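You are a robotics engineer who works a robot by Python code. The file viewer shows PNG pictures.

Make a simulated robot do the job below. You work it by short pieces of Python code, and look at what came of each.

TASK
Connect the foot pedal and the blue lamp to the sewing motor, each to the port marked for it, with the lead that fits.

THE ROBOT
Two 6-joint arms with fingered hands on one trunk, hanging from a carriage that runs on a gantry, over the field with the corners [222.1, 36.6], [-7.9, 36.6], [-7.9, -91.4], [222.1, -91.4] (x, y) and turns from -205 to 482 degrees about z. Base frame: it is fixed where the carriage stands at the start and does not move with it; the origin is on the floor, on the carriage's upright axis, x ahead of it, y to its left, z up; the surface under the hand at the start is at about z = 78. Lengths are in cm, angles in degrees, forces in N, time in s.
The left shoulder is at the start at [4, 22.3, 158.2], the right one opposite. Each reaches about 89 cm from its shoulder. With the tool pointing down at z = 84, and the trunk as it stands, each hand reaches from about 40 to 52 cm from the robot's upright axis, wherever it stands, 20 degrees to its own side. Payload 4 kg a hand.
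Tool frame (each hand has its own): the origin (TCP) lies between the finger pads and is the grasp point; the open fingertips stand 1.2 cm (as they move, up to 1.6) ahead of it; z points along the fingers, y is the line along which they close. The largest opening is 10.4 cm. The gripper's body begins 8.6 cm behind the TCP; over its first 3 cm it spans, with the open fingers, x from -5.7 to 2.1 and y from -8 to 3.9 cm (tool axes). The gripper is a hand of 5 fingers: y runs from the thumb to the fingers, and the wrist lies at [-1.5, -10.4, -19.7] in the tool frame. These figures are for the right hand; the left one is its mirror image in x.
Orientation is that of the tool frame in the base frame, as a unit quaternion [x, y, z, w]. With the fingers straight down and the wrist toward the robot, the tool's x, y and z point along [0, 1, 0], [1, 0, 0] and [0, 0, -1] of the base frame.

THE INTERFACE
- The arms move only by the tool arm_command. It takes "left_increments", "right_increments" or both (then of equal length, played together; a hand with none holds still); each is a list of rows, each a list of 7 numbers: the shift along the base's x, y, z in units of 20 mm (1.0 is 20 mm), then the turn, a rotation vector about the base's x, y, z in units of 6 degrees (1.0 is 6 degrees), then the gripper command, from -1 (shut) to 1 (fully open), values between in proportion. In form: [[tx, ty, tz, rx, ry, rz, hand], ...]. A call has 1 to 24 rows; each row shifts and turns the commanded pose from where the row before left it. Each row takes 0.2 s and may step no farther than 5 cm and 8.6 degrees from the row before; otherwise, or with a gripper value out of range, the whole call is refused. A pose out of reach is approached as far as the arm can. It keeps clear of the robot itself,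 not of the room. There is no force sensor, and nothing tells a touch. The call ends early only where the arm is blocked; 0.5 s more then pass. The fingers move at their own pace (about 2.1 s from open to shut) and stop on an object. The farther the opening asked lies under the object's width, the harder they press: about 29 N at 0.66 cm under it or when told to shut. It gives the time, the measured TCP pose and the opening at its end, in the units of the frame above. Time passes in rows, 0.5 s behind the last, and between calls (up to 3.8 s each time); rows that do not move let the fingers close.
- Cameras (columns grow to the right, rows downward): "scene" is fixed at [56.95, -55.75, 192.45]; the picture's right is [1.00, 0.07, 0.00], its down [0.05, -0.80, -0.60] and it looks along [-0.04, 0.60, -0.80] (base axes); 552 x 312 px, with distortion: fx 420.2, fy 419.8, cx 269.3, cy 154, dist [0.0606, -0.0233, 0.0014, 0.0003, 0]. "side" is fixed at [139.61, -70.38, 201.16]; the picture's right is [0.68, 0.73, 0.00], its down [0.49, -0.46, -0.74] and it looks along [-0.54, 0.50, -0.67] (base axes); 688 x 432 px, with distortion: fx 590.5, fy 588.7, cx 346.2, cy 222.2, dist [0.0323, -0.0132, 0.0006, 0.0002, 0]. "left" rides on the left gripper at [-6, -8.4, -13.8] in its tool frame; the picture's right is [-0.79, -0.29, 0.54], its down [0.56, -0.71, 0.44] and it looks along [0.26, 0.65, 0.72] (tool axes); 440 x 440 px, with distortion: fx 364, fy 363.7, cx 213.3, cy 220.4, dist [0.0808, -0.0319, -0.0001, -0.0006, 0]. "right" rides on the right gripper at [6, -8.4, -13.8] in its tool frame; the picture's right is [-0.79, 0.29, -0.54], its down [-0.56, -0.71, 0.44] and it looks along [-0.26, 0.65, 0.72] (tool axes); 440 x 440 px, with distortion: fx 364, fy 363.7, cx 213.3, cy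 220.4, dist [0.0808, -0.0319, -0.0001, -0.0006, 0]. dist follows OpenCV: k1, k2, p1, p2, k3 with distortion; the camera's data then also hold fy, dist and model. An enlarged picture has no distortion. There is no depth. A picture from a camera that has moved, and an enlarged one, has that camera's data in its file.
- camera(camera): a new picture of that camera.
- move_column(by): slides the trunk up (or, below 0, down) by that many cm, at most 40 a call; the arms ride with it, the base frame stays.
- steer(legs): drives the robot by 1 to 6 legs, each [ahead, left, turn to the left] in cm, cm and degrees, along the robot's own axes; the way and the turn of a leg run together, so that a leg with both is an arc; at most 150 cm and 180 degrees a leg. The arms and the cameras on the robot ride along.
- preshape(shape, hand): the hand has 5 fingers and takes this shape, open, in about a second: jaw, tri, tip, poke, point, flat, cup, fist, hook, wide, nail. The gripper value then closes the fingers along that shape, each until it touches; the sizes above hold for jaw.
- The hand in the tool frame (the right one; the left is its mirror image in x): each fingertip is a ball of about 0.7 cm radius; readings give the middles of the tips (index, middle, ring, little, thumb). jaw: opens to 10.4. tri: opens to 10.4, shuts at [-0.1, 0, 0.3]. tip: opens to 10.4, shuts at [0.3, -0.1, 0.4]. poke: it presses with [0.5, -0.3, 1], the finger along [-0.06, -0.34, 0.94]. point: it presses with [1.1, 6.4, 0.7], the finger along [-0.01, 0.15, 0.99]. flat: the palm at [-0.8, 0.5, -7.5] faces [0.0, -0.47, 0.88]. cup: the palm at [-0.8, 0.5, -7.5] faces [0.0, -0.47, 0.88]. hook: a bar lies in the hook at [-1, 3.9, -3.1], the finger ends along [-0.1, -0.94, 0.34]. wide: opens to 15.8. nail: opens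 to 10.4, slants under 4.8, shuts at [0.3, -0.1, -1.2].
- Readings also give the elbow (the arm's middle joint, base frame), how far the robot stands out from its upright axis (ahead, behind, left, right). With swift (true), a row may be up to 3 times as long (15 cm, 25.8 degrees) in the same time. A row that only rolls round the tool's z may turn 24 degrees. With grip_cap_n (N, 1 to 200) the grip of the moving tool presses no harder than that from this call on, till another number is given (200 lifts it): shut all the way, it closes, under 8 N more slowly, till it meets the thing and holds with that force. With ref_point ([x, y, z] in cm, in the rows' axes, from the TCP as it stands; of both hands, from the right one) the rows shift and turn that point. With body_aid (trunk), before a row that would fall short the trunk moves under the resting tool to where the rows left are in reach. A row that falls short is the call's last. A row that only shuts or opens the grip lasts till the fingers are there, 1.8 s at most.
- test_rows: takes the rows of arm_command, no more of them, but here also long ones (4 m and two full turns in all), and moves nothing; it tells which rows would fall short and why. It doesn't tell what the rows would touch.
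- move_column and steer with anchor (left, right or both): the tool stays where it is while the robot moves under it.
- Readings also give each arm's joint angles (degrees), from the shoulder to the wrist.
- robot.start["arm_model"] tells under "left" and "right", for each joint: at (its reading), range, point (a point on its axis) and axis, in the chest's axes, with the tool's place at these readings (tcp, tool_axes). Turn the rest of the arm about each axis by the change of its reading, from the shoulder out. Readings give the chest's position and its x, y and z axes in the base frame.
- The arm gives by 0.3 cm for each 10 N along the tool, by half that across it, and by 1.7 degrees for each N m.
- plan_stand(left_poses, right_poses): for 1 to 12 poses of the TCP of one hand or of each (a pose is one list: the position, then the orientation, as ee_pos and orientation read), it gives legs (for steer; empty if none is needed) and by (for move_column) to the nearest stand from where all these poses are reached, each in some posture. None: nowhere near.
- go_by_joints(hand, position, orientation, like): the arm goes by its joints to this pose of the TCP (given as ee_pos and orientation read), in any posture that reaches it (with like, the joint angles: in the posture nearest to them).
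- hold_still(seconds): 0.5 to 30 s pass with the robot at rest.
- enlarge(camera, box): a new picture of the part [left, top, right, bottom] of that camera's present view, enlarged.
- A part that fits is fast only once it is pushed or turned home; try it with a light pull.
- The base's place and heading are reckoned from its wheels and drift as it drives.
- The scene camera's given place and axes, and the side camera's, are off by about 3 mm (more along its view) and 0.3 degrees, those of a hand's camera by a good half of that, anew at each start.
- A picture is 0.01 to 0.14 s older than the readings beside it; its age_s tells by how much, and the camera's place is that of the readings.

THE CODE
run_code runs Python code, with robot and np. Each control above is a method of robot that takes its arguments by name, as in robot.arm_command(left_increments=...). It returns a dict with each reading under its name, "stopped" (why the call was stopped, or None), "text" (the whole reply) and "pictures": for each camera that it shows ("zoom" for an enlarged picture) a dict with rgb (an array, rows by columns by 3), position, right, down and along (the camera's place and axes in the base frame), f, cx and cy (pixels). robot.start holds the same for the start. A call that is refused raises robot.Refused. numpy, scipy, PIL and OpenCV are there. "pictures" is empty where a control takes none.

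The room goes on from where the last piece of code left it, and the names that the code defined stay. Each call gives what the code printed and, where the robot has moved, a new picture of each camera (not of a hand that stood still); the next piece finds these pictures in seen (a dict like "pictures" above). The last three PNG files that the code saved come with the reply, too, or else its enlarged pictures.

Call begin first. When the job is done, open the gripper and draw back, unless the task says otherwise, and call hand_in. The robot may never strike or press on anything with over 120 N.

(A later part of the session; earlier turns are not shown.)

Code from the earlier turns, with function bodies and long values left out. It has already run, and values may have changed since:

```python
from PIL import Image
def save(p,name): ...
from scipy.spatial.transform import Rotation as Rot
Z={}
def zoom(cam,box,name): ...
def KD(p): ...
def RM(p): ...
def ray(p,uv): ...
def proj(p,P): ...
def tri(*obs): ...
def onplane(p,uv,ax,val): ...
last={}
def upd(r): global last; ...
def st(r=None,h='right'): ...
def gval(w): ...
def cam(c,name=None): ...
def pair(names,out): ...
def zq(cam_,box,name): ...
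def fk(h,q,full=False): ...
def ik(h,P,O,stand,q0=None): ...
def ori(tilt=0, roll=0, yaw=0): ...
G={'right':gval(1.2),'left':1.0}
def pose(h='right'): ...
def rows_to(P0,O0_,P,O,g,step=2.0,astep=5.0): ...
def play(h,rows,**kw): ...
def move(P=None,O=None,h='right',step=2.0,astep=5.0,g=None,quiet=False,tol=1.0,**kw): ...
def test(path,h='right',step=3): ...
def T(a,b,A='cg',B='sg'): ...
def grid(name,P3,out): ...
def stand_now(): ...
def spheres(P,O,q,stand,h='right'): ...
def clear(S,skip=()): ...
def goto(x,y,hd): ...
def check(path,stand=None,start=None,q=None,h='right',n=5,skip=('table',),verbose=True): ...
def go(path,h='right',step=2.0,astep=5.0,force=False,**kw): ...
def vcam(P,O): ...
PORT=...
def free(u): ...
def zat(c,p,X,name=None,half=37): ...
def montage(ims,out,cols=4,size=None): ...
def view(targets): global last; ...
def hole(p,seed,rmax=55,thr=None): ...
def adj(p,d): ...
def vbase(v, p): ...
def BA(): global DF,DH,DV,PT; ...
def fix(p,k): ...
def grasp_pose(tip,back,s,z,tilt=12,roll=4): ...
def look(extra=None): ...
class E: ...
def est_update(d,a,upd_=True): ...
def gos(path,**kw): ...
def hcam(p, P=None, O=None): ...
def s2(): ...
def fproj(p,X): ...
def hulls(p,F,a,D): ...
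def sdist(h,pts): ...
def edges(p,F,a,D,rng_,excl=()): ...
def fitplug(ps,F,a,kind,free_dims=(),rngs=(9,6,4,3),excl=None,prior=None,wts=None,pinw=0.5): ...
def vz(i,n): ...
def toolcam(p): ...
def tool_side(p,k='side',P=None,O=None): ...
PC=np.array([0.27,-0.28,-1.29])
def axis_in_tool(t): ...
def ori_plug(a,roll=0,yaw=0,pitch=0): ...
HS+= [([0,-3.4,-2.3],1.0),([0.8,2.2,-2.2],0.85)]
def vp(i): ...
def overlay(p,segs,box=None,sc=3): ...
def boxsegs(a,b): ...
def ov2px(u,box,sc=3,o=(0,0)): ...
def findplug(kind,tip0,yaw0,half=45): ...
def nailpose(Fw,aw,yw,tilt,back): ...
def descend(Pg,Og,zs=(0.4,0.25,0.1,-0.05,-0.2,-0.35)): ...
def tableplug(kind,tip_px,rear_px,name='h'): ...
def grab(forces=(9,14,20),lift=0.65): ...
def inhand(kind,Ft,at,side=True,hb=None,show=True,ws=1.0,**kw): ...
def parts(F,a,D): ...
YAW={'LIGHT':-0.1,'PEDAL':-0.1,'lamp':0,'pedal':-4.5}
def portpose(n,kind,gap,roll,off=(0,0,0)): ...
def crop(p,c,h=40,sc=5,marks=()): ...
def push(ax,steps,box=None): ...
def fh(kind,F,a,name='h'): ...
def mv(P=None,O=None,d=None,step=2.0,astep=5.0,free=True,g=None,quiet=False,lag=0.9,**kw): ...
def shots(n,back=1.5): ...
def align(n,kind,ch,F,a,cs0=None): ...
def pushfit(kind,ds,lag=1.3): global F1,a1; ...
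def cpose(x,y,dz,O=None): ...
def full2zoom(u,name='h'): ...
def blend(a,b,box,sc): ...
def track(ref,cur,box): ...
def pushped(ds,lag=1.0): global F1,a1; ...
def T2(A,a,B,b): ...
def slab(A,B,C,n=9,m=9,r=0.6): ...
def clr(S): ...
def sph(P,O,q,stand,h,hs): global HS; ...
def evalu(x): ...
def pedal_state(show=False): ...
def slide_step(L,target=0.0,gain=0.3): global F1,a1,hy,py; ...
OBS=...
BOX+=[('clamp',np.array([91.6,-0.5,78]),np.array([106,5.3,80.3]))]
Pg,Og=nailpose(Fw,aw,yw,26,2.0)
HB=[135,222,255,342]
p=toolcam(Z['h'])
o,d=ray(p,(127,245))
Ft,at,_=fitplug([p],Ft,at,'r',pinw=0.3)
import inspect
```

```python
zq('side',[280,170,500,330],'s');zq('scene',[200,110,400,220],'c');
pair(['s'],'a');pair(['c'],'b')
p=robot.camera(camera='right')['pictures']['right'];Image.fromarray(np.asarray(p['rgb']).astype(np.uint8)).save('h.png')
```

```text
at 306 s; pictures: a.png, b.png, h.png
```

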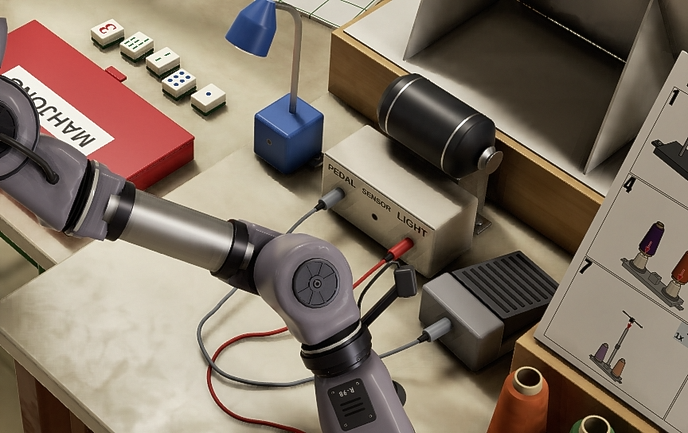

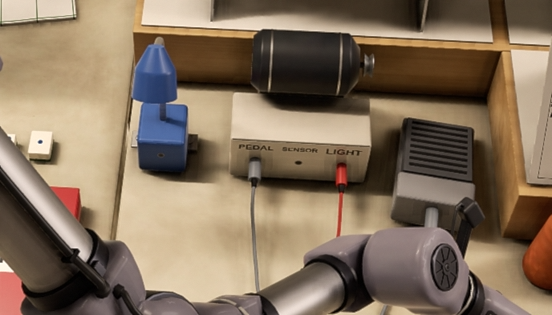

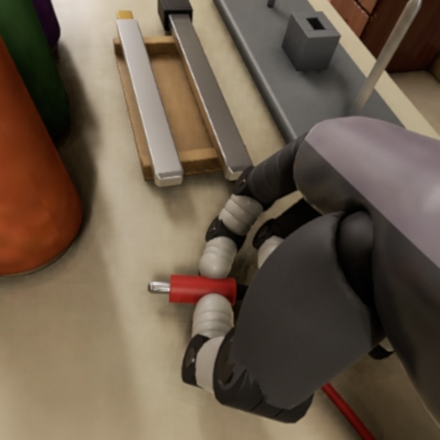

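```python
path=[(E.P+[-0.7,-0.3,1.5],E.O),(E.P+[-2,-1.5,4],E.O)]
check(path)
gos(path,step=0.7)
zq('side',[280,200,520,360],'s');pair(['s'],'a')
zq('right',HB,'h');F1,a1,i1=fh('r',Ft,at);montage([i1],'look',1)
```

```text
[85.8   4.11 79.57] q [-10.  38.   0.  71.   0. -46. 117.] e 0.0 margin 55 minq2 36 min|q6| 44 [('clamp', (1.6, 8)), ('cone', (5.6, 15)), ('pedal', (9.9, 14))]
[84.5   2.91 82.07] q [-18.  43.   0.  81.   2. -50. 122.] e 0.0 margin 48 minq2 39 min|q6| 47 [('clamp', (3.2, 8)), ('cone', (6.5, 15)), ('pedal', (10.4, 14))]
every row is in reach
est [85.74  4.19 79.56] res [-0.15  0.19 -0.03] ang [ 0.09 -0.16 -0.17] w 0.65
est [84.43  2.86 82.09] res [-0.2  -0.14  0.05] ang [-0.03  0.35  0.4 ] w 0.65
F [ 1.85 -0.77 -0.18] a [ 0.85 -0.29  0.43] tip [ 2.63 -1.04  0.22] med 0.22 {}
   world F [84.61  4.47 83.14] dir [0.28 0.96 0.01] pitch 0.4 yaw -16.2
at 309 s; pictures: scene, right, side, a.png, look.png
```

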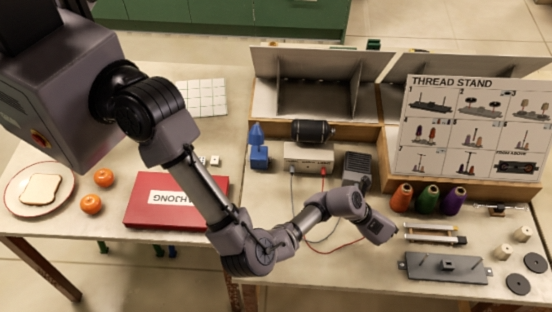

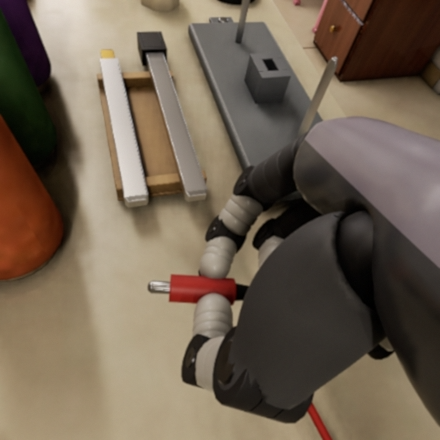

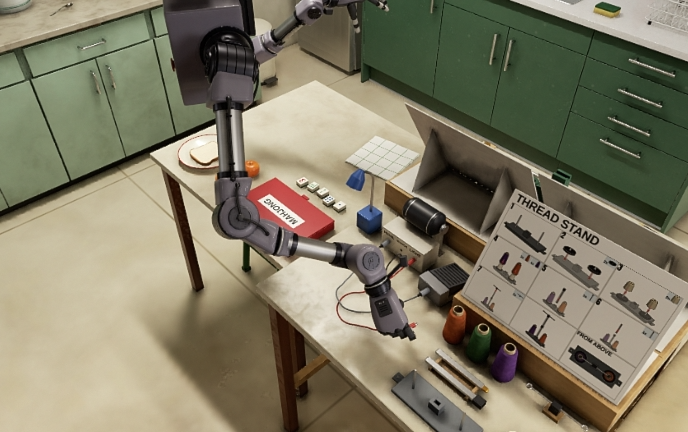

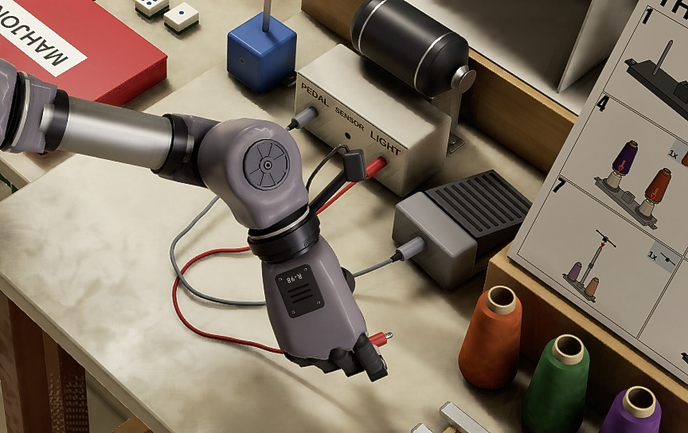

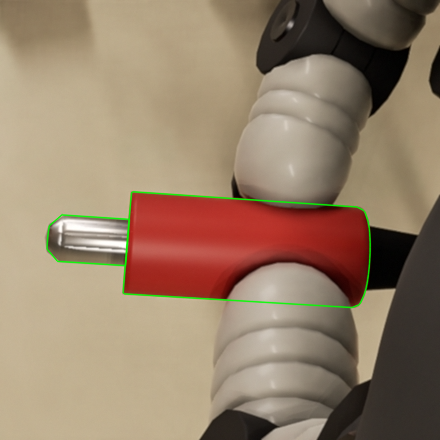

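```python
Ft,at=F1,a1
O1=ori_plug(at,20,-10);O2=ori_plug(at,12,-5);O3=ori_plug(at,8,0)
print(np.round(E.O,2),np.round(O1,2))
path=[(np.array([78,-1,85.]),O1),(np.array([70,-3,86.]),O2),(np.array([62,-2,86.]),O3),(np.array([57,2,85.]),O3)]
check(path)
print(np.degrees(np.linalg.norm(Rot.from_matrix(O1@E.O.T).as_rotvec())))
```

```text
[[ 0.53  0.83  0.16]
 [ 0.73 -0.55  0.41]
 [ 0.43 -0.1  -0.9 ]] [[ 0.29  0.86  0.41]
 [ 0.82 -0.45  0.36]
 [ 0.5   0.23 -0.83]]
[78. -1. 85.] q [-37.  40.   0.  91. -36. -50. 148.] e 0.0 margin 24 minq2 40 min|q6| 49 [('clamp', (7.0, 15)), ('cone', (9.5, 15)), ('pedal', (12.4, 14))]
[70. -3. 86.] q [-53.  46.   0. 106. -33. -51. 154.] e 0.0 margin 13 minq2 41 min|q6| 51 [('clamp', (14.7, 15)), ('mahj', (16.3, 16)), ('pedal', (16.5, 14))]
[62. -2. 86.] q [-57.  36.   0. 114. -37. -50. 145.] e 0.0 margin 9 minq2 36 min|q6| 50 [('mahj', (14.2, 16)), ('lamp', (15.5, 0)), ('pedal', (20.0, 15))]
[57.  2. 85.] q [-50.  17.   0. 116. -41. -49. 126.] e 0.0 margin 10 minq2 17 min|q6| 49 [('lamp', (10.9, 0)), ('mahj', (11.5, 16)), ('greyplug', (16.8, 15))]
21.00534025394958
at 309 s; pictures: none, as the robot has not moved
```

```python
gos(path[:2],step=1.0,astep=3)
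zq('side',[280,200,520,360],'s');zq('scene',[220,140,420,280],'c');pair(['s','c'],'a')
zq('right',HB,'h');F1,a1,i1=fh('r',Ft,at);montage([i1],'look',1)
```

```text
every row is in reach
est [77.99 -0.98 84.98] res [-0.02  0.03 -0.03] ang [0.2  0.01 0.02] w 0.65
est [70.08 -2.96 86.  ] res [0.11 0.06 0.  ] ang [-0.51 -0.23 -0.29] w 0.65
F [ 1.85 -0.75 -0.18] a [ 0.86 -0.28  0.43] tip [ 2.64 -1.01  0.21] med 0.23 {}
   world F [69.9  -1.18 86.95] dir [0.1  0.99 0.  ] pitch 0.0 yaw -5.7
at 313 s; pictures: scene, right, side, a.png, look.png
```

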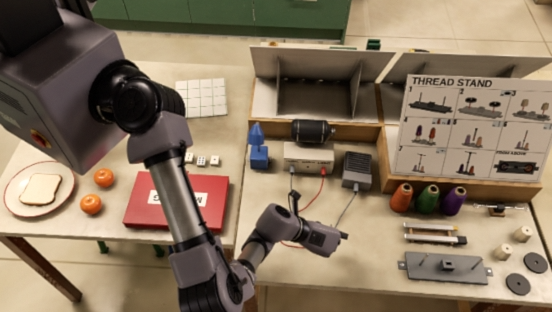

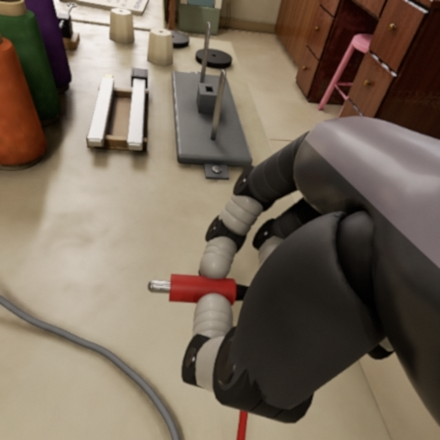

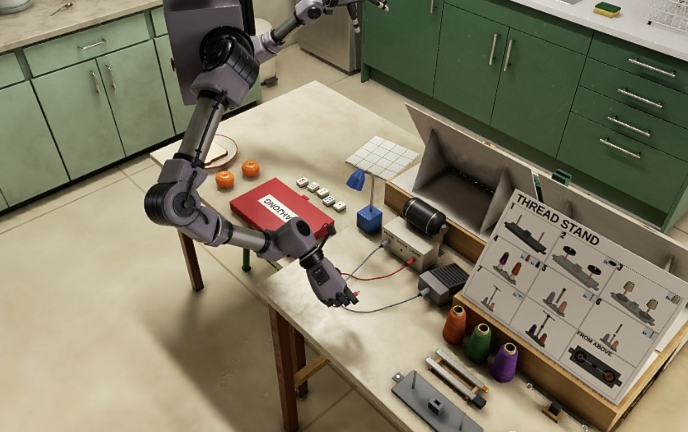

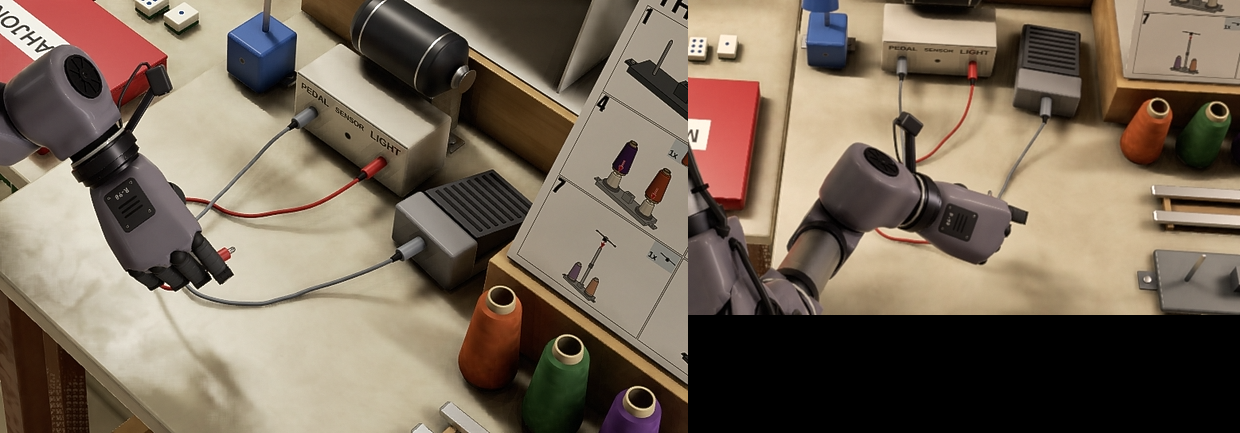

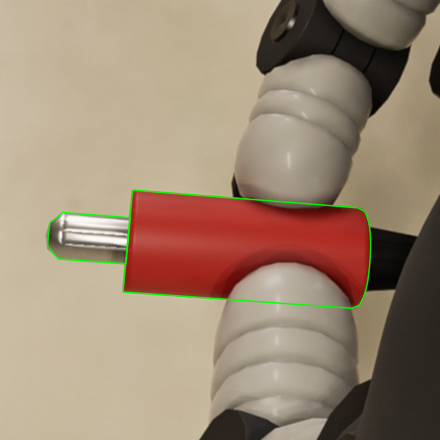

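```python
gos(path[2:3],step=1.0,astep=3)
zq('side',[260,200,500,360],'s');zq('scene',[200,140,400,280],'c');pair(['s','c'],'a')
zq('right',HB,'h');F1,a1,i1=fh('r',Ft,at);montage([i1],'look',1)
```

```text
every row is in reach
est [62.01 -2.05 85.94] res [ 0.01 -0.07 -0.09] ang [-0.04  0.25  0.19] w 0.65
F [ 1.85 -0.75 -0.18] a [ 0.86 -0.29  0.41] tip [ 2.64 -1.02  0.2 ] med 0.18 {}
   world F [61.71 -0.35 86.9 ] dir [-0.    1.    0.02] pitch 1.1 yaw 0.1
at 316 s; pictures: scene, right, side, a.png, look.png
```

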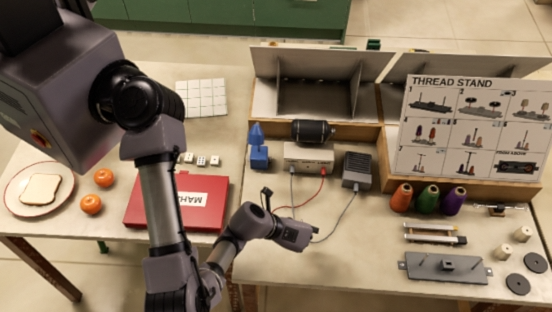

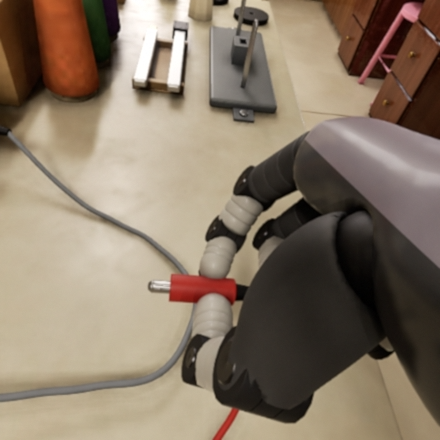

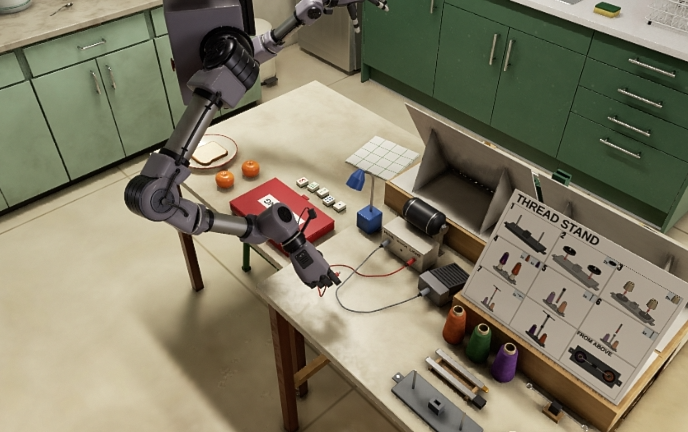

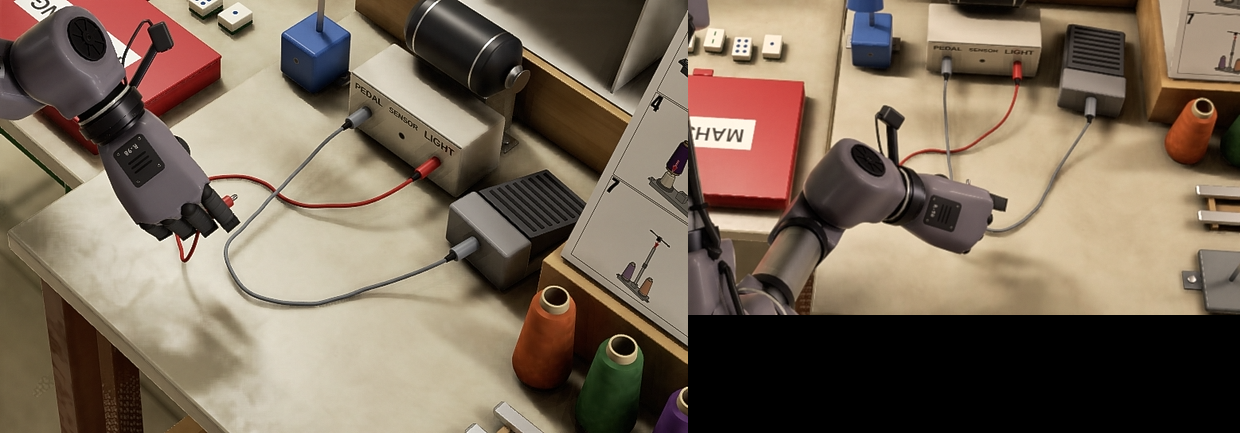

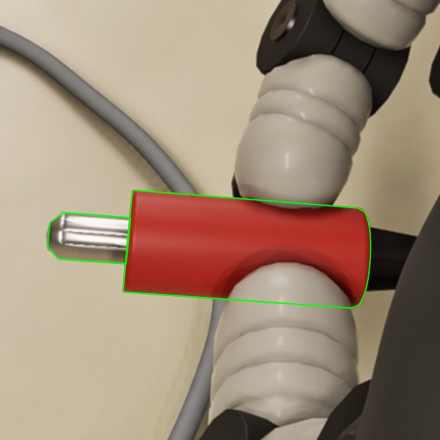

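```python
Ft,at=F1,a1
X,Y,H,Zc=stand_now();rx,ry,rh=last['robot x, y, heading']
for (x,y) in [(2,6),(0,8),(-2,6),(3,9),(0,4)]:
  for roll in (5,12):
    stand=(x+X-rx,y+Y-ry,H,Zc)
    P0=E.P+[x-rx,y-ry,0]
    path=[portpose('lamp','r',8,roll,(0,0,1.5)),portpose('lamp','r',2,roll),portpose('lamp','r',-1.2,roll)]
    print(x,y,roll);check(path,stand=stand,start=(P0,E.O))
```

```text
2 6 5
[47.82 11.86 82.28] q [-38.   7.   0. 111. -38. -52. 111.] e 0.0 margin 13 minq2 7 min|q6| 50 [('mahj', (3.2, 14)), ('lamp', (5.4, 0)), ('lbase', (9.6, 14))]
[47.82 17.86 80.78] q [-28.  -0.   0. 104. -41. -52. 106.] e 0.0 margin 23 minq2 0 min|q6| 52 [('mahj', (2.7, 14)), ('lbase', (3.7, 14)), ('lamp', (3.9, 0))]
[47.82 21.06 80.78] q [-23.  -3.   0. 102. -42. -53. 104.] e 0.0 margin 20 minq2 -3 min|q6| 53 [('lbase', (0.9, 14)), ('lamp', (3.1, 3)), ('mahj', (3.7, 13))]
2 6 12
[47.93 11.86 82.32] q [-39.   5.   0. 107. -51. -47. 120.] e 0.0 margin 14 minq2 5 min|q6| 47 [('mahj', (2.8, 14)), ('lamp', (6.9, 0)), ('lbase', (9.6, 14))]
[47.93 17.86 80.82] q [-29.  -1.   0. 100. -54. -48. 116.] e 0.0 margin 22 minq2 -1 min|q6| 47 [('mahj', (2.4, 14)), ('lbase', (3.8, 14)), ('lamp', (5.5, 3))]
[47.93 21.06 80.82] q [-24.  -4.   0.  98. -55. -49. 113.] e 0.0 margin 19 minq2 -4 min|q6| 48 [('lbase', (1.0, 14)), ('mahj', (3.1, 13)), ('lamp', (4.2, 3))]
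0 8 5
[47.82 11.86 82.28] q [-40.  13.   0. 111. -35. -51. 116.] e 0.0 margin 13 minq2 13 min|q6| 50 [('mahj', (3.2, 14)), ('lamp', (5.4, 0)), ('lbase', (9.6, 14))]
[47.82 17.86 80.78] q [-30.   5.   0. 105. -37. -52. 109.] e 0.0 margin 28 minq2 5 min|q6| 52 [('mahj', (2.7, 14)), ('lbase', (3.7, 14)), ('lamp', (3.9, 0))]
[47.82 21.06 80.78] q [-25.   2.   0. 103. -38. -54. 106.] e 0.0 margin 25 minq2 2 min|q6| 53 [('lbase', (0.9, 14)), ('lamp', (3.1, 3)), ('mahj', (3.7, 13))]
0 8 12
[47.93 11.86 82.32] q [-40.  11.   0. 107. -48. -47. 124.] e 0.0 margin 13 minq2 11 min|q6| 47 [('mahj', (2.8, 14)), ('lamp', (7.0, 0)), ('lbase', (9.6, 14))]
[47.93 17.86 80.82] q [-30.   4.   0. 101. -50. -48. 117.] e 0.0 margin 27 minq2 4 min|q6| 47 [('mahj', (2.4, 14)), ('lbase', (3.8, 14)), ('lamp', (5.5, 3))]
[47.93 21.06 80.82] q [-26.   1.   0.  98. -51. -49. 114.] e 0.0 margin 24 minq2 1 min|q6| 48 [('lbase', (1.0, 14)), ('mahj', (3.1, 13)), ('lamp', (4.2, 3))]
-2 6 5
[47.82 11.86 82.28] q [-36.  14.   0. 109. -32. -53. 113.] e 0.0 margin 14 minq2 14 min|q6| 50 [('mahj', (3.2, 14)), ('lamp', (5.4, 0)), ('lbase', (9.6, 14))]
[47.82 17.86 80.78] q [-25.   6.   0. 102. -35. -54. 107.] e 0.0 margin 29 minq2 6 min|q6| 53 [('mahj', (2.7, 14)), ('lbase', (3.7, 14)), ('lamp', (3.9, 0))]
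[47.82 21.06 80.78] q [-20.   3.   0. 100. -36. -55. 104.] e 0.0 margin 26 minq2 3 min|q6| 54 [('lbase', (0.9, 14)), ('lamp', (3.1, 3)), ('mahj', (3.7, 13))]
-2 6 12
[47.93 11.86 82.32] q [-36.  12.   0. 105. -45. -49. 121.] e 0.0 margin 14 minq2 12 min|q6| 49 [('mahj', (2.8, 14)), ('lamp', (7.0, 0)), ('lbase', (9.6, 14))]
[47.93 17.86 80.82] q [-26.   5.   0.  98. -48. -49. 115.] e 0.0 margin 28 minq2 5 min|q6| 49 [('mahj', (2.4, 14)), ('lbase', (3.8, 14)), ('lamp', (5.5, 3))]
[47.93 21.06 80.82] q [-21.   2.   0.  96. -49. -50. 113.] e 0.0 margin 25 minq2 2 min|q6| 49 [('lbase', (1.0, 14)), ('mahj', (3.1, 13)), ('lamp', (4.2, 3))]
3 9 5
[47.82 11.86 82.28] q [-44.   9.   0. 113. -39. -49. 116.] e 0.0 margin 12 minq2 9 min|q6| 49 [('mahj', (3.2, 14)), ('lamp', (5.3, 0)), ('lbase', (9.6, 14))]
[47.82 17.86 80.78] q [-33.   1.   0. 107. -41. -50. 109.] e 0.0 margin 24 minq2 1 min|q6| 49 [('mahj', (2.7, 14)), ('lbase', (3.7, 14)), ('lamp', (3.9, 0))]
[47.82 21.06 80.78] q [-29.  -2.   0. 105. -43. -52. 106.] e 0.0 margin 21 minq2 -2 min|q6| 51 [('lbase', (0.9, 14)), ('lamp', (3.1, 3)), ('mahj', (3.7, 13))]
3 9 12
[47.93 11.86 82.32] q [-44.   7.   0. 108. -53. -45. 126.] e 0.0 margin 12 minq2 7 min|q6| 45 [('mahj', (2.8, 14)), ('lamp', (6.2, 0)), ('lbase', (9.6, 14))]
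[47.93 17.86 80.82] q [-34.  -0.   0. 102. -55. -46. 119.] e 0.0 margin 23 minq2 0 min|q6| 46 [('mahj', (2.4, 14)), ('lbase', (3.8, 14)), ('lamp', (5.5, 3))]
[47.93 21.06 80.82] q [-29.  -3.   0. 100. -56. -47. 116.] e 0.0 margin 20 minq2 -3 min|q6| 46 [('lbase', (1.0, 14)), ('mahj', (3.1, 13)), ('lamp', (4.2, 3))]
0 4 5
[47.82 11.86 82.28] q [-34.   8.   0. 109. -35. -54. 109.] e 0.0 margin 14 minq2 8 min|q6| 50 [('mahj', (3.2, 14)), ('lamp', (5.4, 0)), ('lbase', (9.6, 14))]
[47.82 17.86 80.78] q [-24.   1.   0. 102. -39. -54. 105.] e 0.0 margin 24 minq2 1 min|q6| 54 [('mahj', (2.7, 14)), ('lbase', (3.7, 14)), ('lamp', (3.9, 0))]
[47.82 21.06 80.78] q [-19.  -2.   0.  99. -41. -55. 103.] e 0.0 margin 21 minq2 -2 min|q6| 54 [('lbase', (0.9, 14)), ('lamp', (3.1, 3)), ('mahj', (3.7, 13))]
0 4 12
[47.93 11.86 82.32] q [-34.   6.   0. 105. -48. -49. 117.] e 0.0 margin 15 minq2 6 min|q6| 49 [('mahj', (2.8, 14)), ('lamp', (7.0, 0)), ('lbase', (9.6, 14))]
[47.93 17.86 80.82] q [-25.  -0.   0.  98. -52. -49. 114.] e 0.0 margin 23 minq2 0 min|q6| 49 [('mahj', (2.4, 14)), ('lbase', (3.8, 14)), ('lamp', (5.5, 3))]
[47.93 21.06 80.82] q [-20.  -3.   0.  95. -53. -50. 112.] e 0.0 margin 20 minq2 -3 min|q6| 49 [('lbase', (1.0, 14)), ('mahj', (3.1, 13)), ('lamp', (4.2, 3))]
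at 316 s; pictures: none, as the robot has not moved
```

```python
goto(0,7,62)
upd(robot.hold_still(seconds=0.5))
E.P,E.O=pose();print(E.P,stand_now())
zq('side',[240,170,480,330],'s');zq('scene',[180,120,380,260],'c');pair(['s','c'],'a')
zq('right',HB,'h');F1,a1,i1=fh('r',Ft,at);montage([i1],'look',1)
```

```text
None [-0.08, 7.01, 62.0] [51.82, 3.14, 86.04] [-5.07, 72.06, 118.1]
[51.8   3.13 85.87] (-0.19, 7.08, np.float64(61.7846143079841), 136.1)
F [ 1.85 -0.75 -0.18] a [ 0.86 -0.29  0.41] tip [ 2.64 -1.01  0.2 ] med 0.18 {}
   world F [51.51  4.85 86.86] dir [0.   1.   0.02] pitch 1.0 yaw -0.2
at 318 s; pictures: scene, right, left, side, a.png, look.png
```

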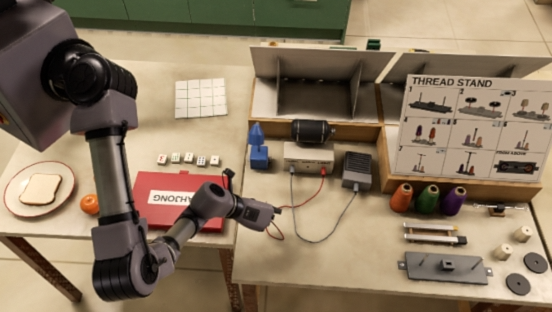

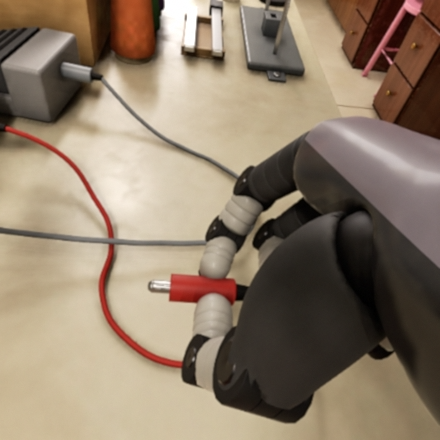

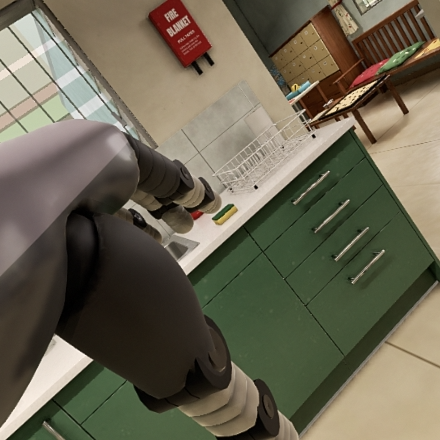

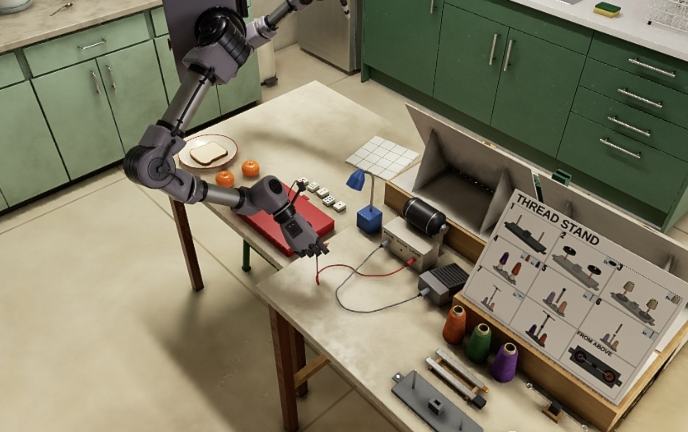

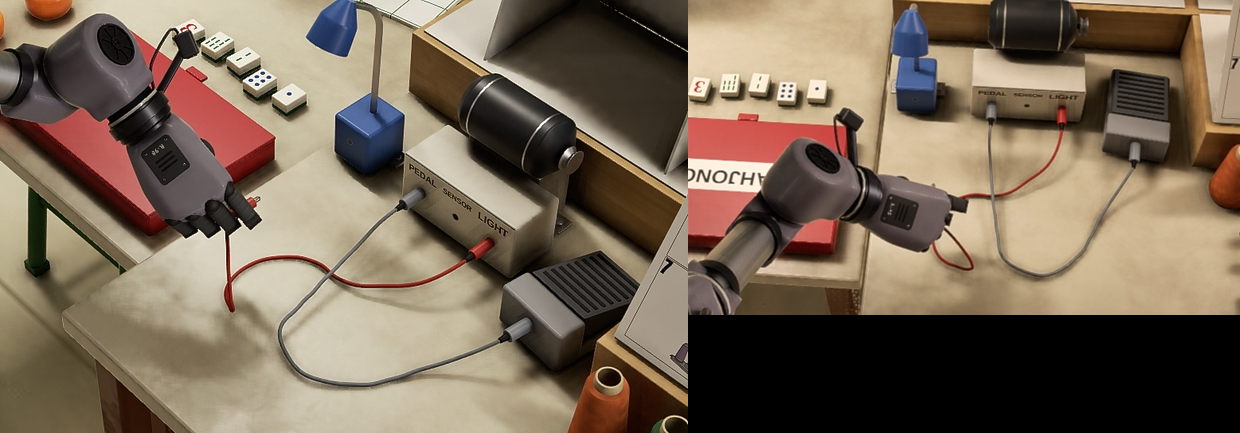

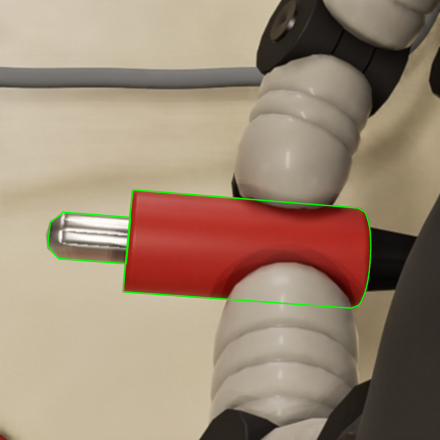

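```python
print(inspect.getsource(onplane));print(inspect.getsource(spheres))
s_=fix(Z['s'],'side')
print(onplane(s_,(273,157),78.07),[onplane(s_,(275,136),z) for z in (80.5,81,81.5,82)],onplane(s_,(151,235),78.07))
zat('side',fix(cam('side'),'side'),PORT['lamp']+[0,2,0],'s',22);zat('scene',fix(cam('scene'),'scene'),PORT['lamp']+[0,2,0],'c',20)
pair(['s','c'],'a')
```

```text
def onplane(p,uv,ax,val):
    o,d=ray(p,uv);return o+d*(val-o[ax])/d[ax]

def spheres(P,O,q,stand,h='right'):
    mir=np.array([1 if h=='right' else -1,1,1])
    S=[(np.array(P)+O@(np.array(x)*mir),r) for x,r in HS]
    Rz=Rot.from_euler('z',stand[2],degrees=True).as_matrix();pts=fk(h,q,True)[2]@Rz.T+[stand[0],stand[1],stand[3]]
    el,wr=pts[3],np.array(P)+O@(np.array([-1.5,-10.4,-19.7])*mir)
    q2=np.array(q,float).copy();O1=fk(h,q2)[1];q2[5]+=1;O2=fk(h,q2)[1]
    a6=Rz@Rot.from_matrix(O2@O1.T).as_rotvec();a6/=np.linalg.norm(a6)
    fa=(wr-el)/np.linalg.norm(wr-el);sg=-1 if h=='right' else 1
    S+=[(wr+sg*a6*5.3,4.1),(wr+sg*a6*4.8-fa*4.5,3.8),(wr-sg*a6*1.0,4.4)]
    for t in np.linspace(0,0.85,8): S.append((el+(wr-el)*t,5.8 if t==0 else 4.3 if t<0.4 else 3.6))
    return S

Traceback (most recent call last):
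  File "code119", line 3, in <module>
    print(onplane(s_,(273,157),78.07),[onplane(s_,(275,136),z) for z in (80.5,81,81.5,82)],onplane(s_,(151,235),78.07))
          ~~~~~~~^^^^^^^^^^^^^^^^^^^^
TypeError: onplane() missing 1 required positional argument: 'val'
at 318 s; pictures: none, as the robot has not moved
```

```python
s_=fix(Z['s'],'side')
print(onplane(s_,(273,157),2,78.07),[onplane(s_,(275,136),2,z) for z in (80.5,81,81.5,82)],onplane(s_,(151,235),2,78.07))
print(HS)
zat('side',fix(cam('side'),'side'),PORT['lamp']+[0,2,0],'s',22);zat('scene',fix(cam('scene'),'scene'),PORT['lamp']+[0,2,0],'c',20)
pair(['s','c'],'a')
```

```text
[40.66 17.24 78.07] [array([40.2 , 18.01, 80.5 ]), array([40.61, 17.65, 81.  ]), array([41.03, 17.28, 81.5 ]), array([41.44, 16.91, 82.  ])] [40.8  -0.6  78.07]
[([6.3, -9.2, -14.7], 2.3), ([-1.5, -10.4, -19.7], 4.6), ([-1.5, -7, -15.3], 3.6), ([0, -3.5, -12], 2.6), ([-3.5, -3.5, -12], 2.6), ([0.6, 1.5, -8.5], 1.8), ([-1.8, 1.5, -8.5], 1.8), ([-4.2, 0.8, -8.8], 1.8), ([1.0, 3.8, -3.5], 0.95), ([-1, 3.6, -4.3], 0.95), ([-3, 3, -4.3], 1.1), ([-4.8, 2.2, -5.3], 1.0), ([0, -5.3, -8.5], 2.0), ([0, -4.8, -5.3], 1.4), ([0, -4.05, -2.8], 1.05), ([0.75, 2.2, -1.6], 0.85)]
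at 318 s; pictures: a.png
```

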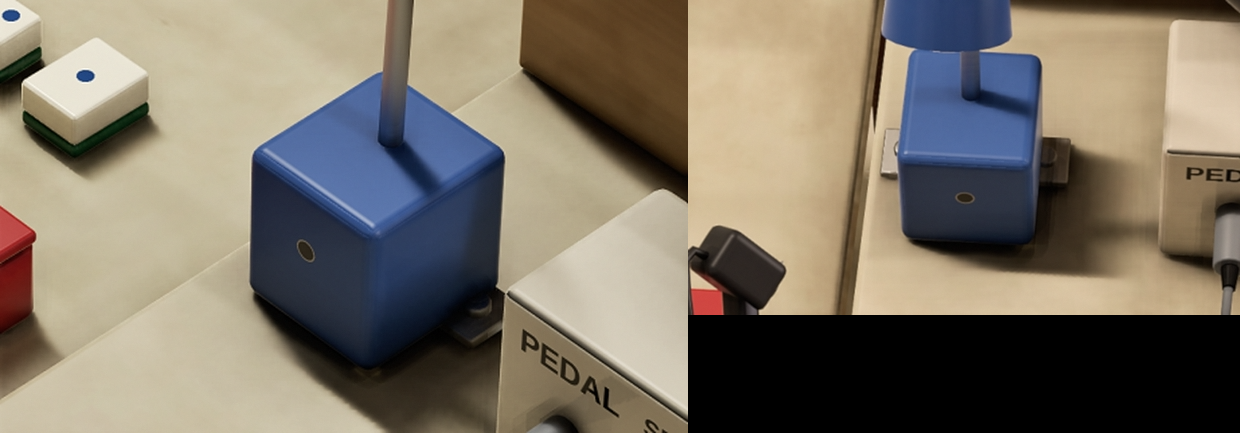

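```python
for i,b in enumerate(BOX):
    if b[0]=='mahj': BOX[i]=('mahj',np.array([9.45,-1.5,69.]),np.array([41.1,17.7,81.5]))
s_=fix(Z['s'],'side');c_=fix(Z['c'],'scene')
def yawof(p,a,b,z):
    A,B=onplane(p,a,2,z),onplane(p,b,2,z);d=B-A;print(A,B,np.degrees(np.arctan2(d[1],d[0])).round(1))
yawof(s_,(262,156),(368,227),84.7);yawof(s_,(385,226),(494,156),84.7);yawof(c_,(222,161.5),(338,167.5),84.7);yawof(s_,(254,298),(362,366),78.1)
cs,e,_=hole(Z['s'],(306,250),20,10);cc,e2,_=hole(Z['c'],(276,198),20,10);print(cs,cc,tri((s_,cs),(c_,cc)))
for roll in (4,8,12):
    path=[portpose('lamp','r',10,roll,(1.5,0,3)),portpose('lamp','r',5,roll,(0.3,0,1)),portpose('lamp','r',2,roll),portpose('lamp','r',-1.2,roll)]
    print(roll);check(path)
```

```text
[45.95 22.21 84.7 ] [50.42 22.3  84.7 ] 1.2
[50.74 22.7  84.7 ] [50.76 27.34 84.7 ] 89.8
[45.49 22.06 84.7 ] [50.17 22.06 84.7 ] -0.0
[45.28 22.62 78.1 ] [49.78 22.92 78.1 ] 3.8
[305.35 250.34] [276.54 197.45] (array([47.58, 22.54, 81.71]), array([0.01, 0.01]))
4
[49.3   9.86 83.78] q [-42.  19.   0. 114. -30. -54. 117.] e 0.0 margin 12 minq2 19 min|q6| 50 [('mahj', (5.3, 14)), ('lamp', (5.5, 0)), ('greyplug', (11.1, 15))]
[48.1  14.86 81.78] q [-33.   8.   0. 109. -33. -54. 109.] e 0.0 margin 26 minq2 8 min|q6| 54 [('mahj', (3.0, 14)), ('lamp', (3.6, 0)), ('lbase', (6.6, 14))]
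[47.8  17.86 80.78] q [-28.   4.   0. 105. -36. -53. 106.] e 0.0 margin 27 minq2 4 min|q6| 53 [('mahj', (2.1, 14)), ('lamp', (3.4, 0)), ('lbase', (3.7, 14))]
[47.8  21.06 80.78] q [-24.   1.   0. 103. -37. -55. 104.] e 0.0 margin 24 minq2 1 min|q6| 54 [('lbase', (0.8, 14)), ('mahj', (2.2, 14)), ('lamp', (2.9, 3))]
8
[49.37  9.86 83.79] q [-42.  17.   0. 112. -37. -51. 120.] e 0.0 margin 12 minq2 17 min|q6| 50 [('mahj', (5.0, 14)), ('lamp', (6.1, 0)), ('greyplug', (11.2, 15))]
[48.17 14.86 81.79] q [-34.   7.   0. 107. -41. -51. 113.] e 0.0 margin 25 minq2 7 min|q6| 51 [('mahj', (2.8, 14)), ('lamp', (4.6, 0)), ('lbase', (6.6, 14))]
[47.87 17.86 80.79] q [-29.   3.   0. 103. -43. -50. 111.] e 0.0 margin 26 minq2 3 min|q6| 50 [('mahj', (1.9, 14)), ('lbase', (3.7, 14)), ('lamp', (4.5, 0))]
[47.87 21.06 80.79] q [-24.   0.   0. 100. -44. -52. 108.] e 0.0 margin 23 minq2 0 min|q6| 51 [('lbase', (0.9, 14)), ('mahj', (2.0, 14)), ('lamp', (3.6, 3))]
12
[49.43  9.86 83.82] q [-42.  15.   0. 110. -45. -49. 125.] e 0.0 margin 12 minq2 15 min|q6| 49 [('mahj', (4.8, 14)), ('lamp', (6.8, 0)), ('greyplug', (11.3, 15))]
[48.23 14.86 81.82] q [-34.   6.   0. 104. -49. -48. 118.] e 0.0 margin 25 minq2 6 min|q6| 48 [('mahj', (2.5, 14)), ('lamp', (5.7, 0)), ('lbase', (6.6, 14))]
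[47.93 17.86 80.82] q [-29.   2.   0. 100. -51. -48. 116.] e 0.0 margin 25 minq2 2 min|q6| 48 [('mahj', (1.7, 14)), ('lbase', (3.8, 14)), ('lamp', (5.5, 3))]
[47.93 21.06 80.82] q [-25.  -1.   0.  98. -52. -49. 114.] e 0.0 margin 22 minq2 -1 min|q6| 48 [('lbase', (1.0, 14)), ('mahj', (1.8, 14)), ('lamp', (4.2, 3))]
at 318 s; pictures: none, as the robot has not moved
```

```python
PORT['lamp']=np.array([47.58,22.53,81.72]);ROLL=7
path=[portpose('lamp','r',10,ROLL,(1.5,0,3)),portpose('lamp','r',4.5,ROLL,(0.3,0,0.8))]
gos(path,step=0.9,astep=3)
shots('lamp')
F1,a1,i1=fh('r',Ft,at)
```

```text
every row is in reach
est [49.33  9.86 83.81] res [-0.06 -0.01  0.09] ang [ 0.07  0.15 -0.11] w 0.57
est [48.15 15.41 81.63] res [-0.03  0.09  0.14] ang [ 0.07  0.15 -0.11] w 0.57
pred hole px hand [[162.28 215.77]] side [[383.94 200.85]] 5796.6
F [ 1.92 -0.67 -0.2 ] a [ 0.88 -0.25  0.4 ] tip [ 2.73 -0.91  0.17] med 0.14 {}
   world F [47.94 17.21 82.71] dir [0.04 1.   0.02] pitch 1.1 yaw -2.3
at 322 s; pictures: scene, right, side, look.png
```

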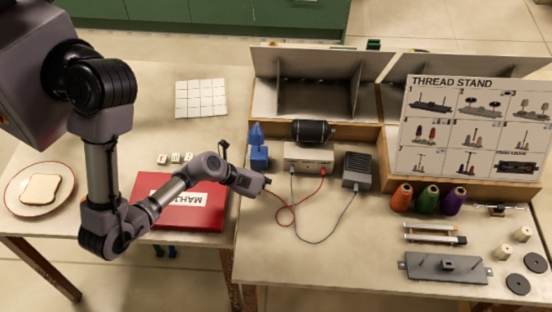

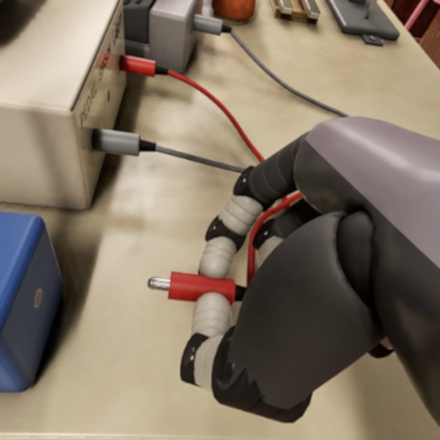

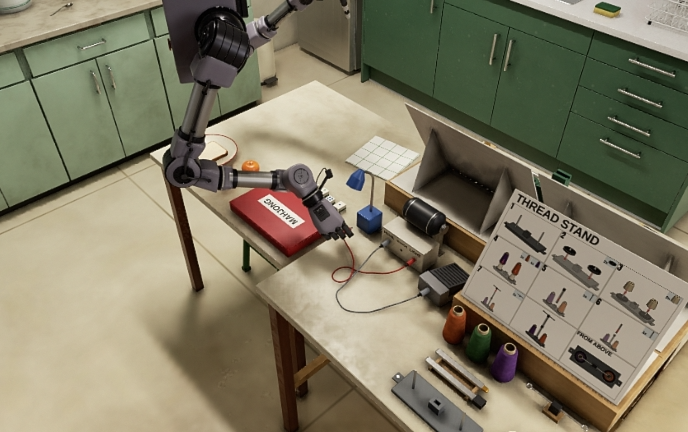

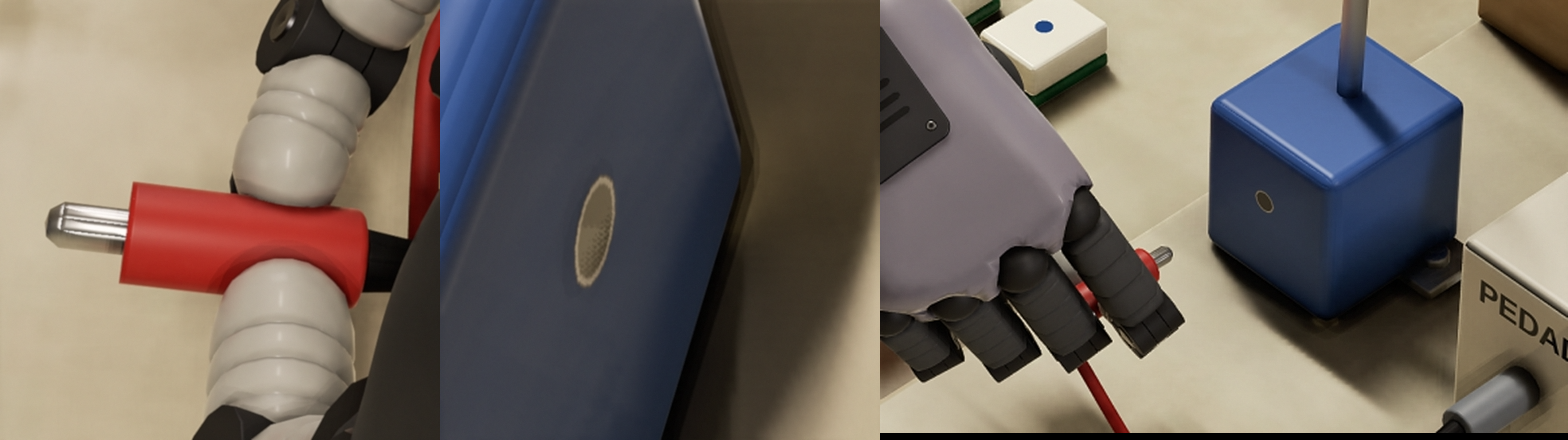

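```python
Ft,at=F1,a1
F2,a2=inhand('r',Ft,at,side=False)
print(last['right_fingertips'])
zq('side',[290,200,440,330],'s2');pair(['s2'],'a')
```

```text
hand only:F [ 1.92 -0.7  -0.2 ] a [ 0.88 -0.26  0.4 ] tip [ 2.72 -0.93  0.17] med 0.17 {}
world tip [47.97 18.11 82.65] dir [0.04 1.   0.02] w 0.59
[[0.69, 0.82, -1.23], [-1.08, -0.22, -5.81], [-2.65, -0.52, -6.46], [-4.31, -0.72, -6.93], [0.12, -1.31, -1.21]]
at 323 s; pictures: scene, side, look.png, a.png
```

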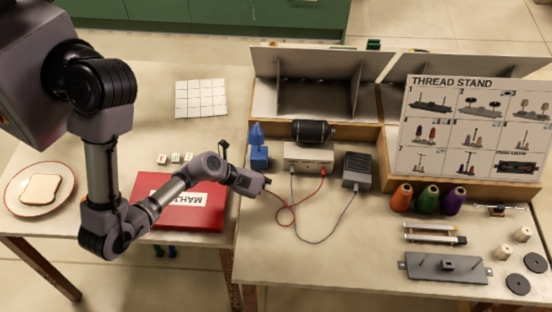

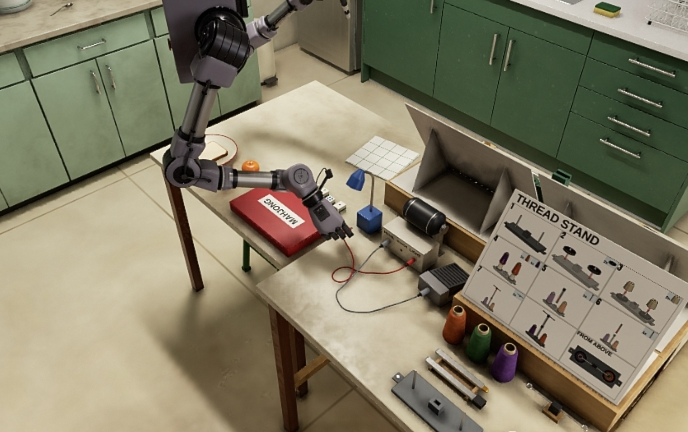

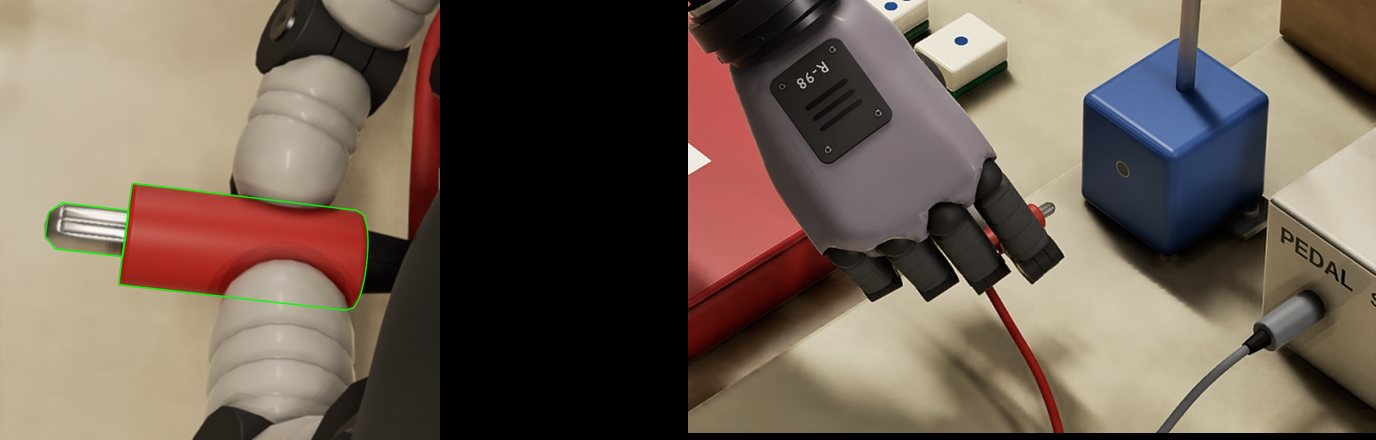

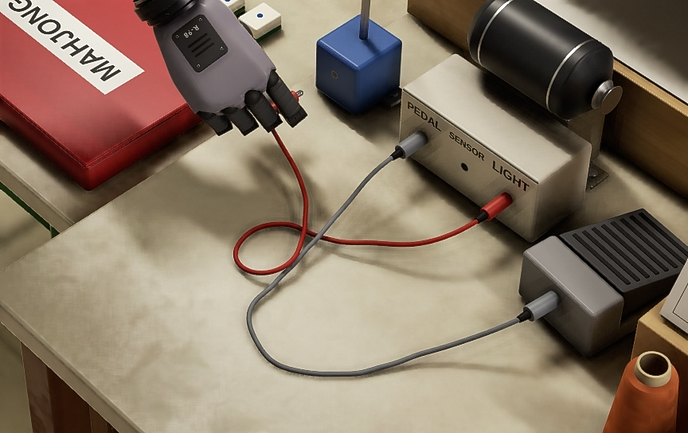

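```python
Ft,at=F2,a2
path=[portpose('lamp','r',1.5,ROLL)]
check(path);gos(path,step=0.6,astep=2)
shots('lamp')
F1,a1,i1=fh('r',Ft,at)
```

```text
[47.85 18.32 80.76] q [-28.   3.   0. 103. -40. -51. 107.] e 0.0 margin 26 minq2 3 min|q6| 51 [('mahj', (2.0, 14)), ('lbase', (3.4, 14)), ('lamp', (4.2, 0))]
every row is in reach
est [47.86 18.31 80.71] res [ 0.01 -0.04 -0.12] ang [ 0.12 -0.03  0.27] w 0.59
pred hole px hand [[162.57 215.42]] side [[383.94 200.85]] 5796.6
F [ 1.91 -0.69 -0.19] a [ 0.88 -0.26  0.4 ] tip [ 2.72 -0.93  0.18] med 0.22 {}
   world F [47.57 20.07 81.61] dir [-0.  1.  0.] pitch 0.0 yaw 0.0
at 325 s; pictures: scene, right, side, look.png
```

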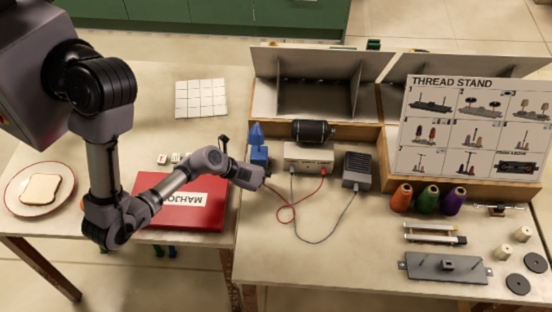

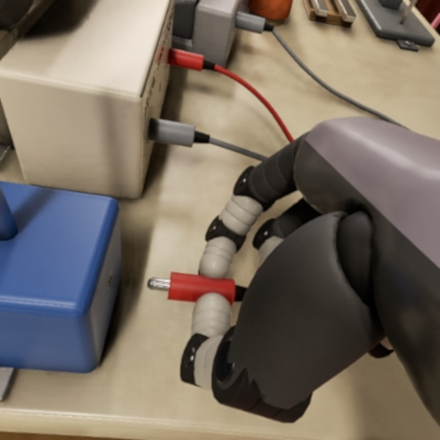

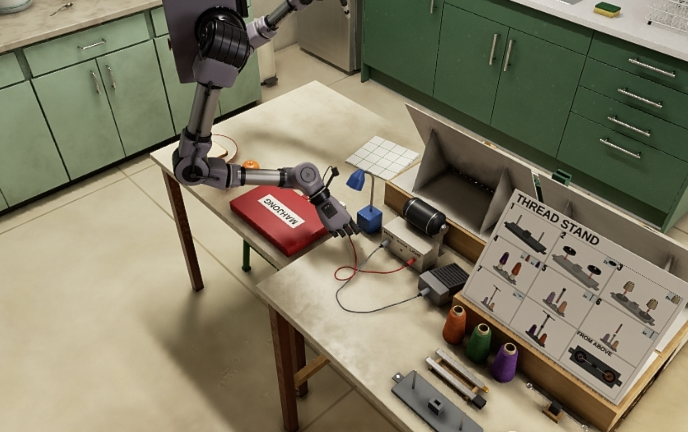

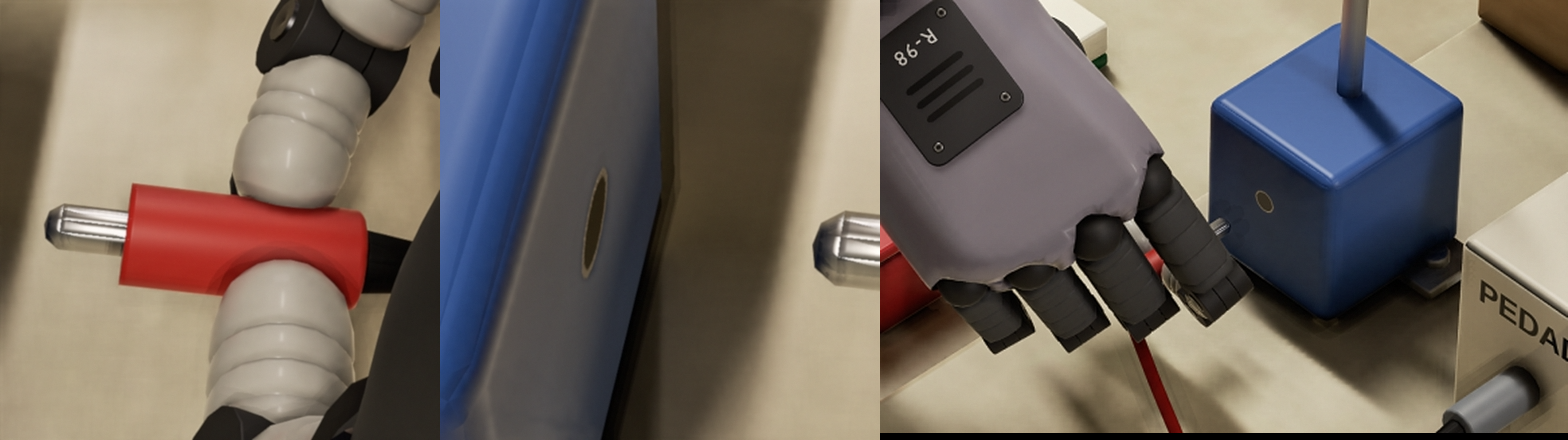

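```python
F1,a1,dr,H=align('lamp','r',(154.3,222.8),F1,a1)
```

```text
hole [47.54 22.58 81.66] [0.01 0.01] off [-0.04  0.05 -0.06]
F [ 1.91 -0.69 -0.19] a [ 0.88 -0.26  0.4 ] tip [ 2.72 -0.93  0.18] med 0.2 {}
-0.12 H-T [ 0.02  1.57 -0.11] tool tip [ 2.75 -0.98  0.08]
0 H-T [-0.04  1.57 -0.01] tool tip [ 2.72 -0.93  0.18]
0.12 H-T [-0.1   1.56  0.1 ] tool tip [ 2.7  -0.87  0.28]
dir [ 0.  1. -0.]
at 325 s; pictures: look.png
```

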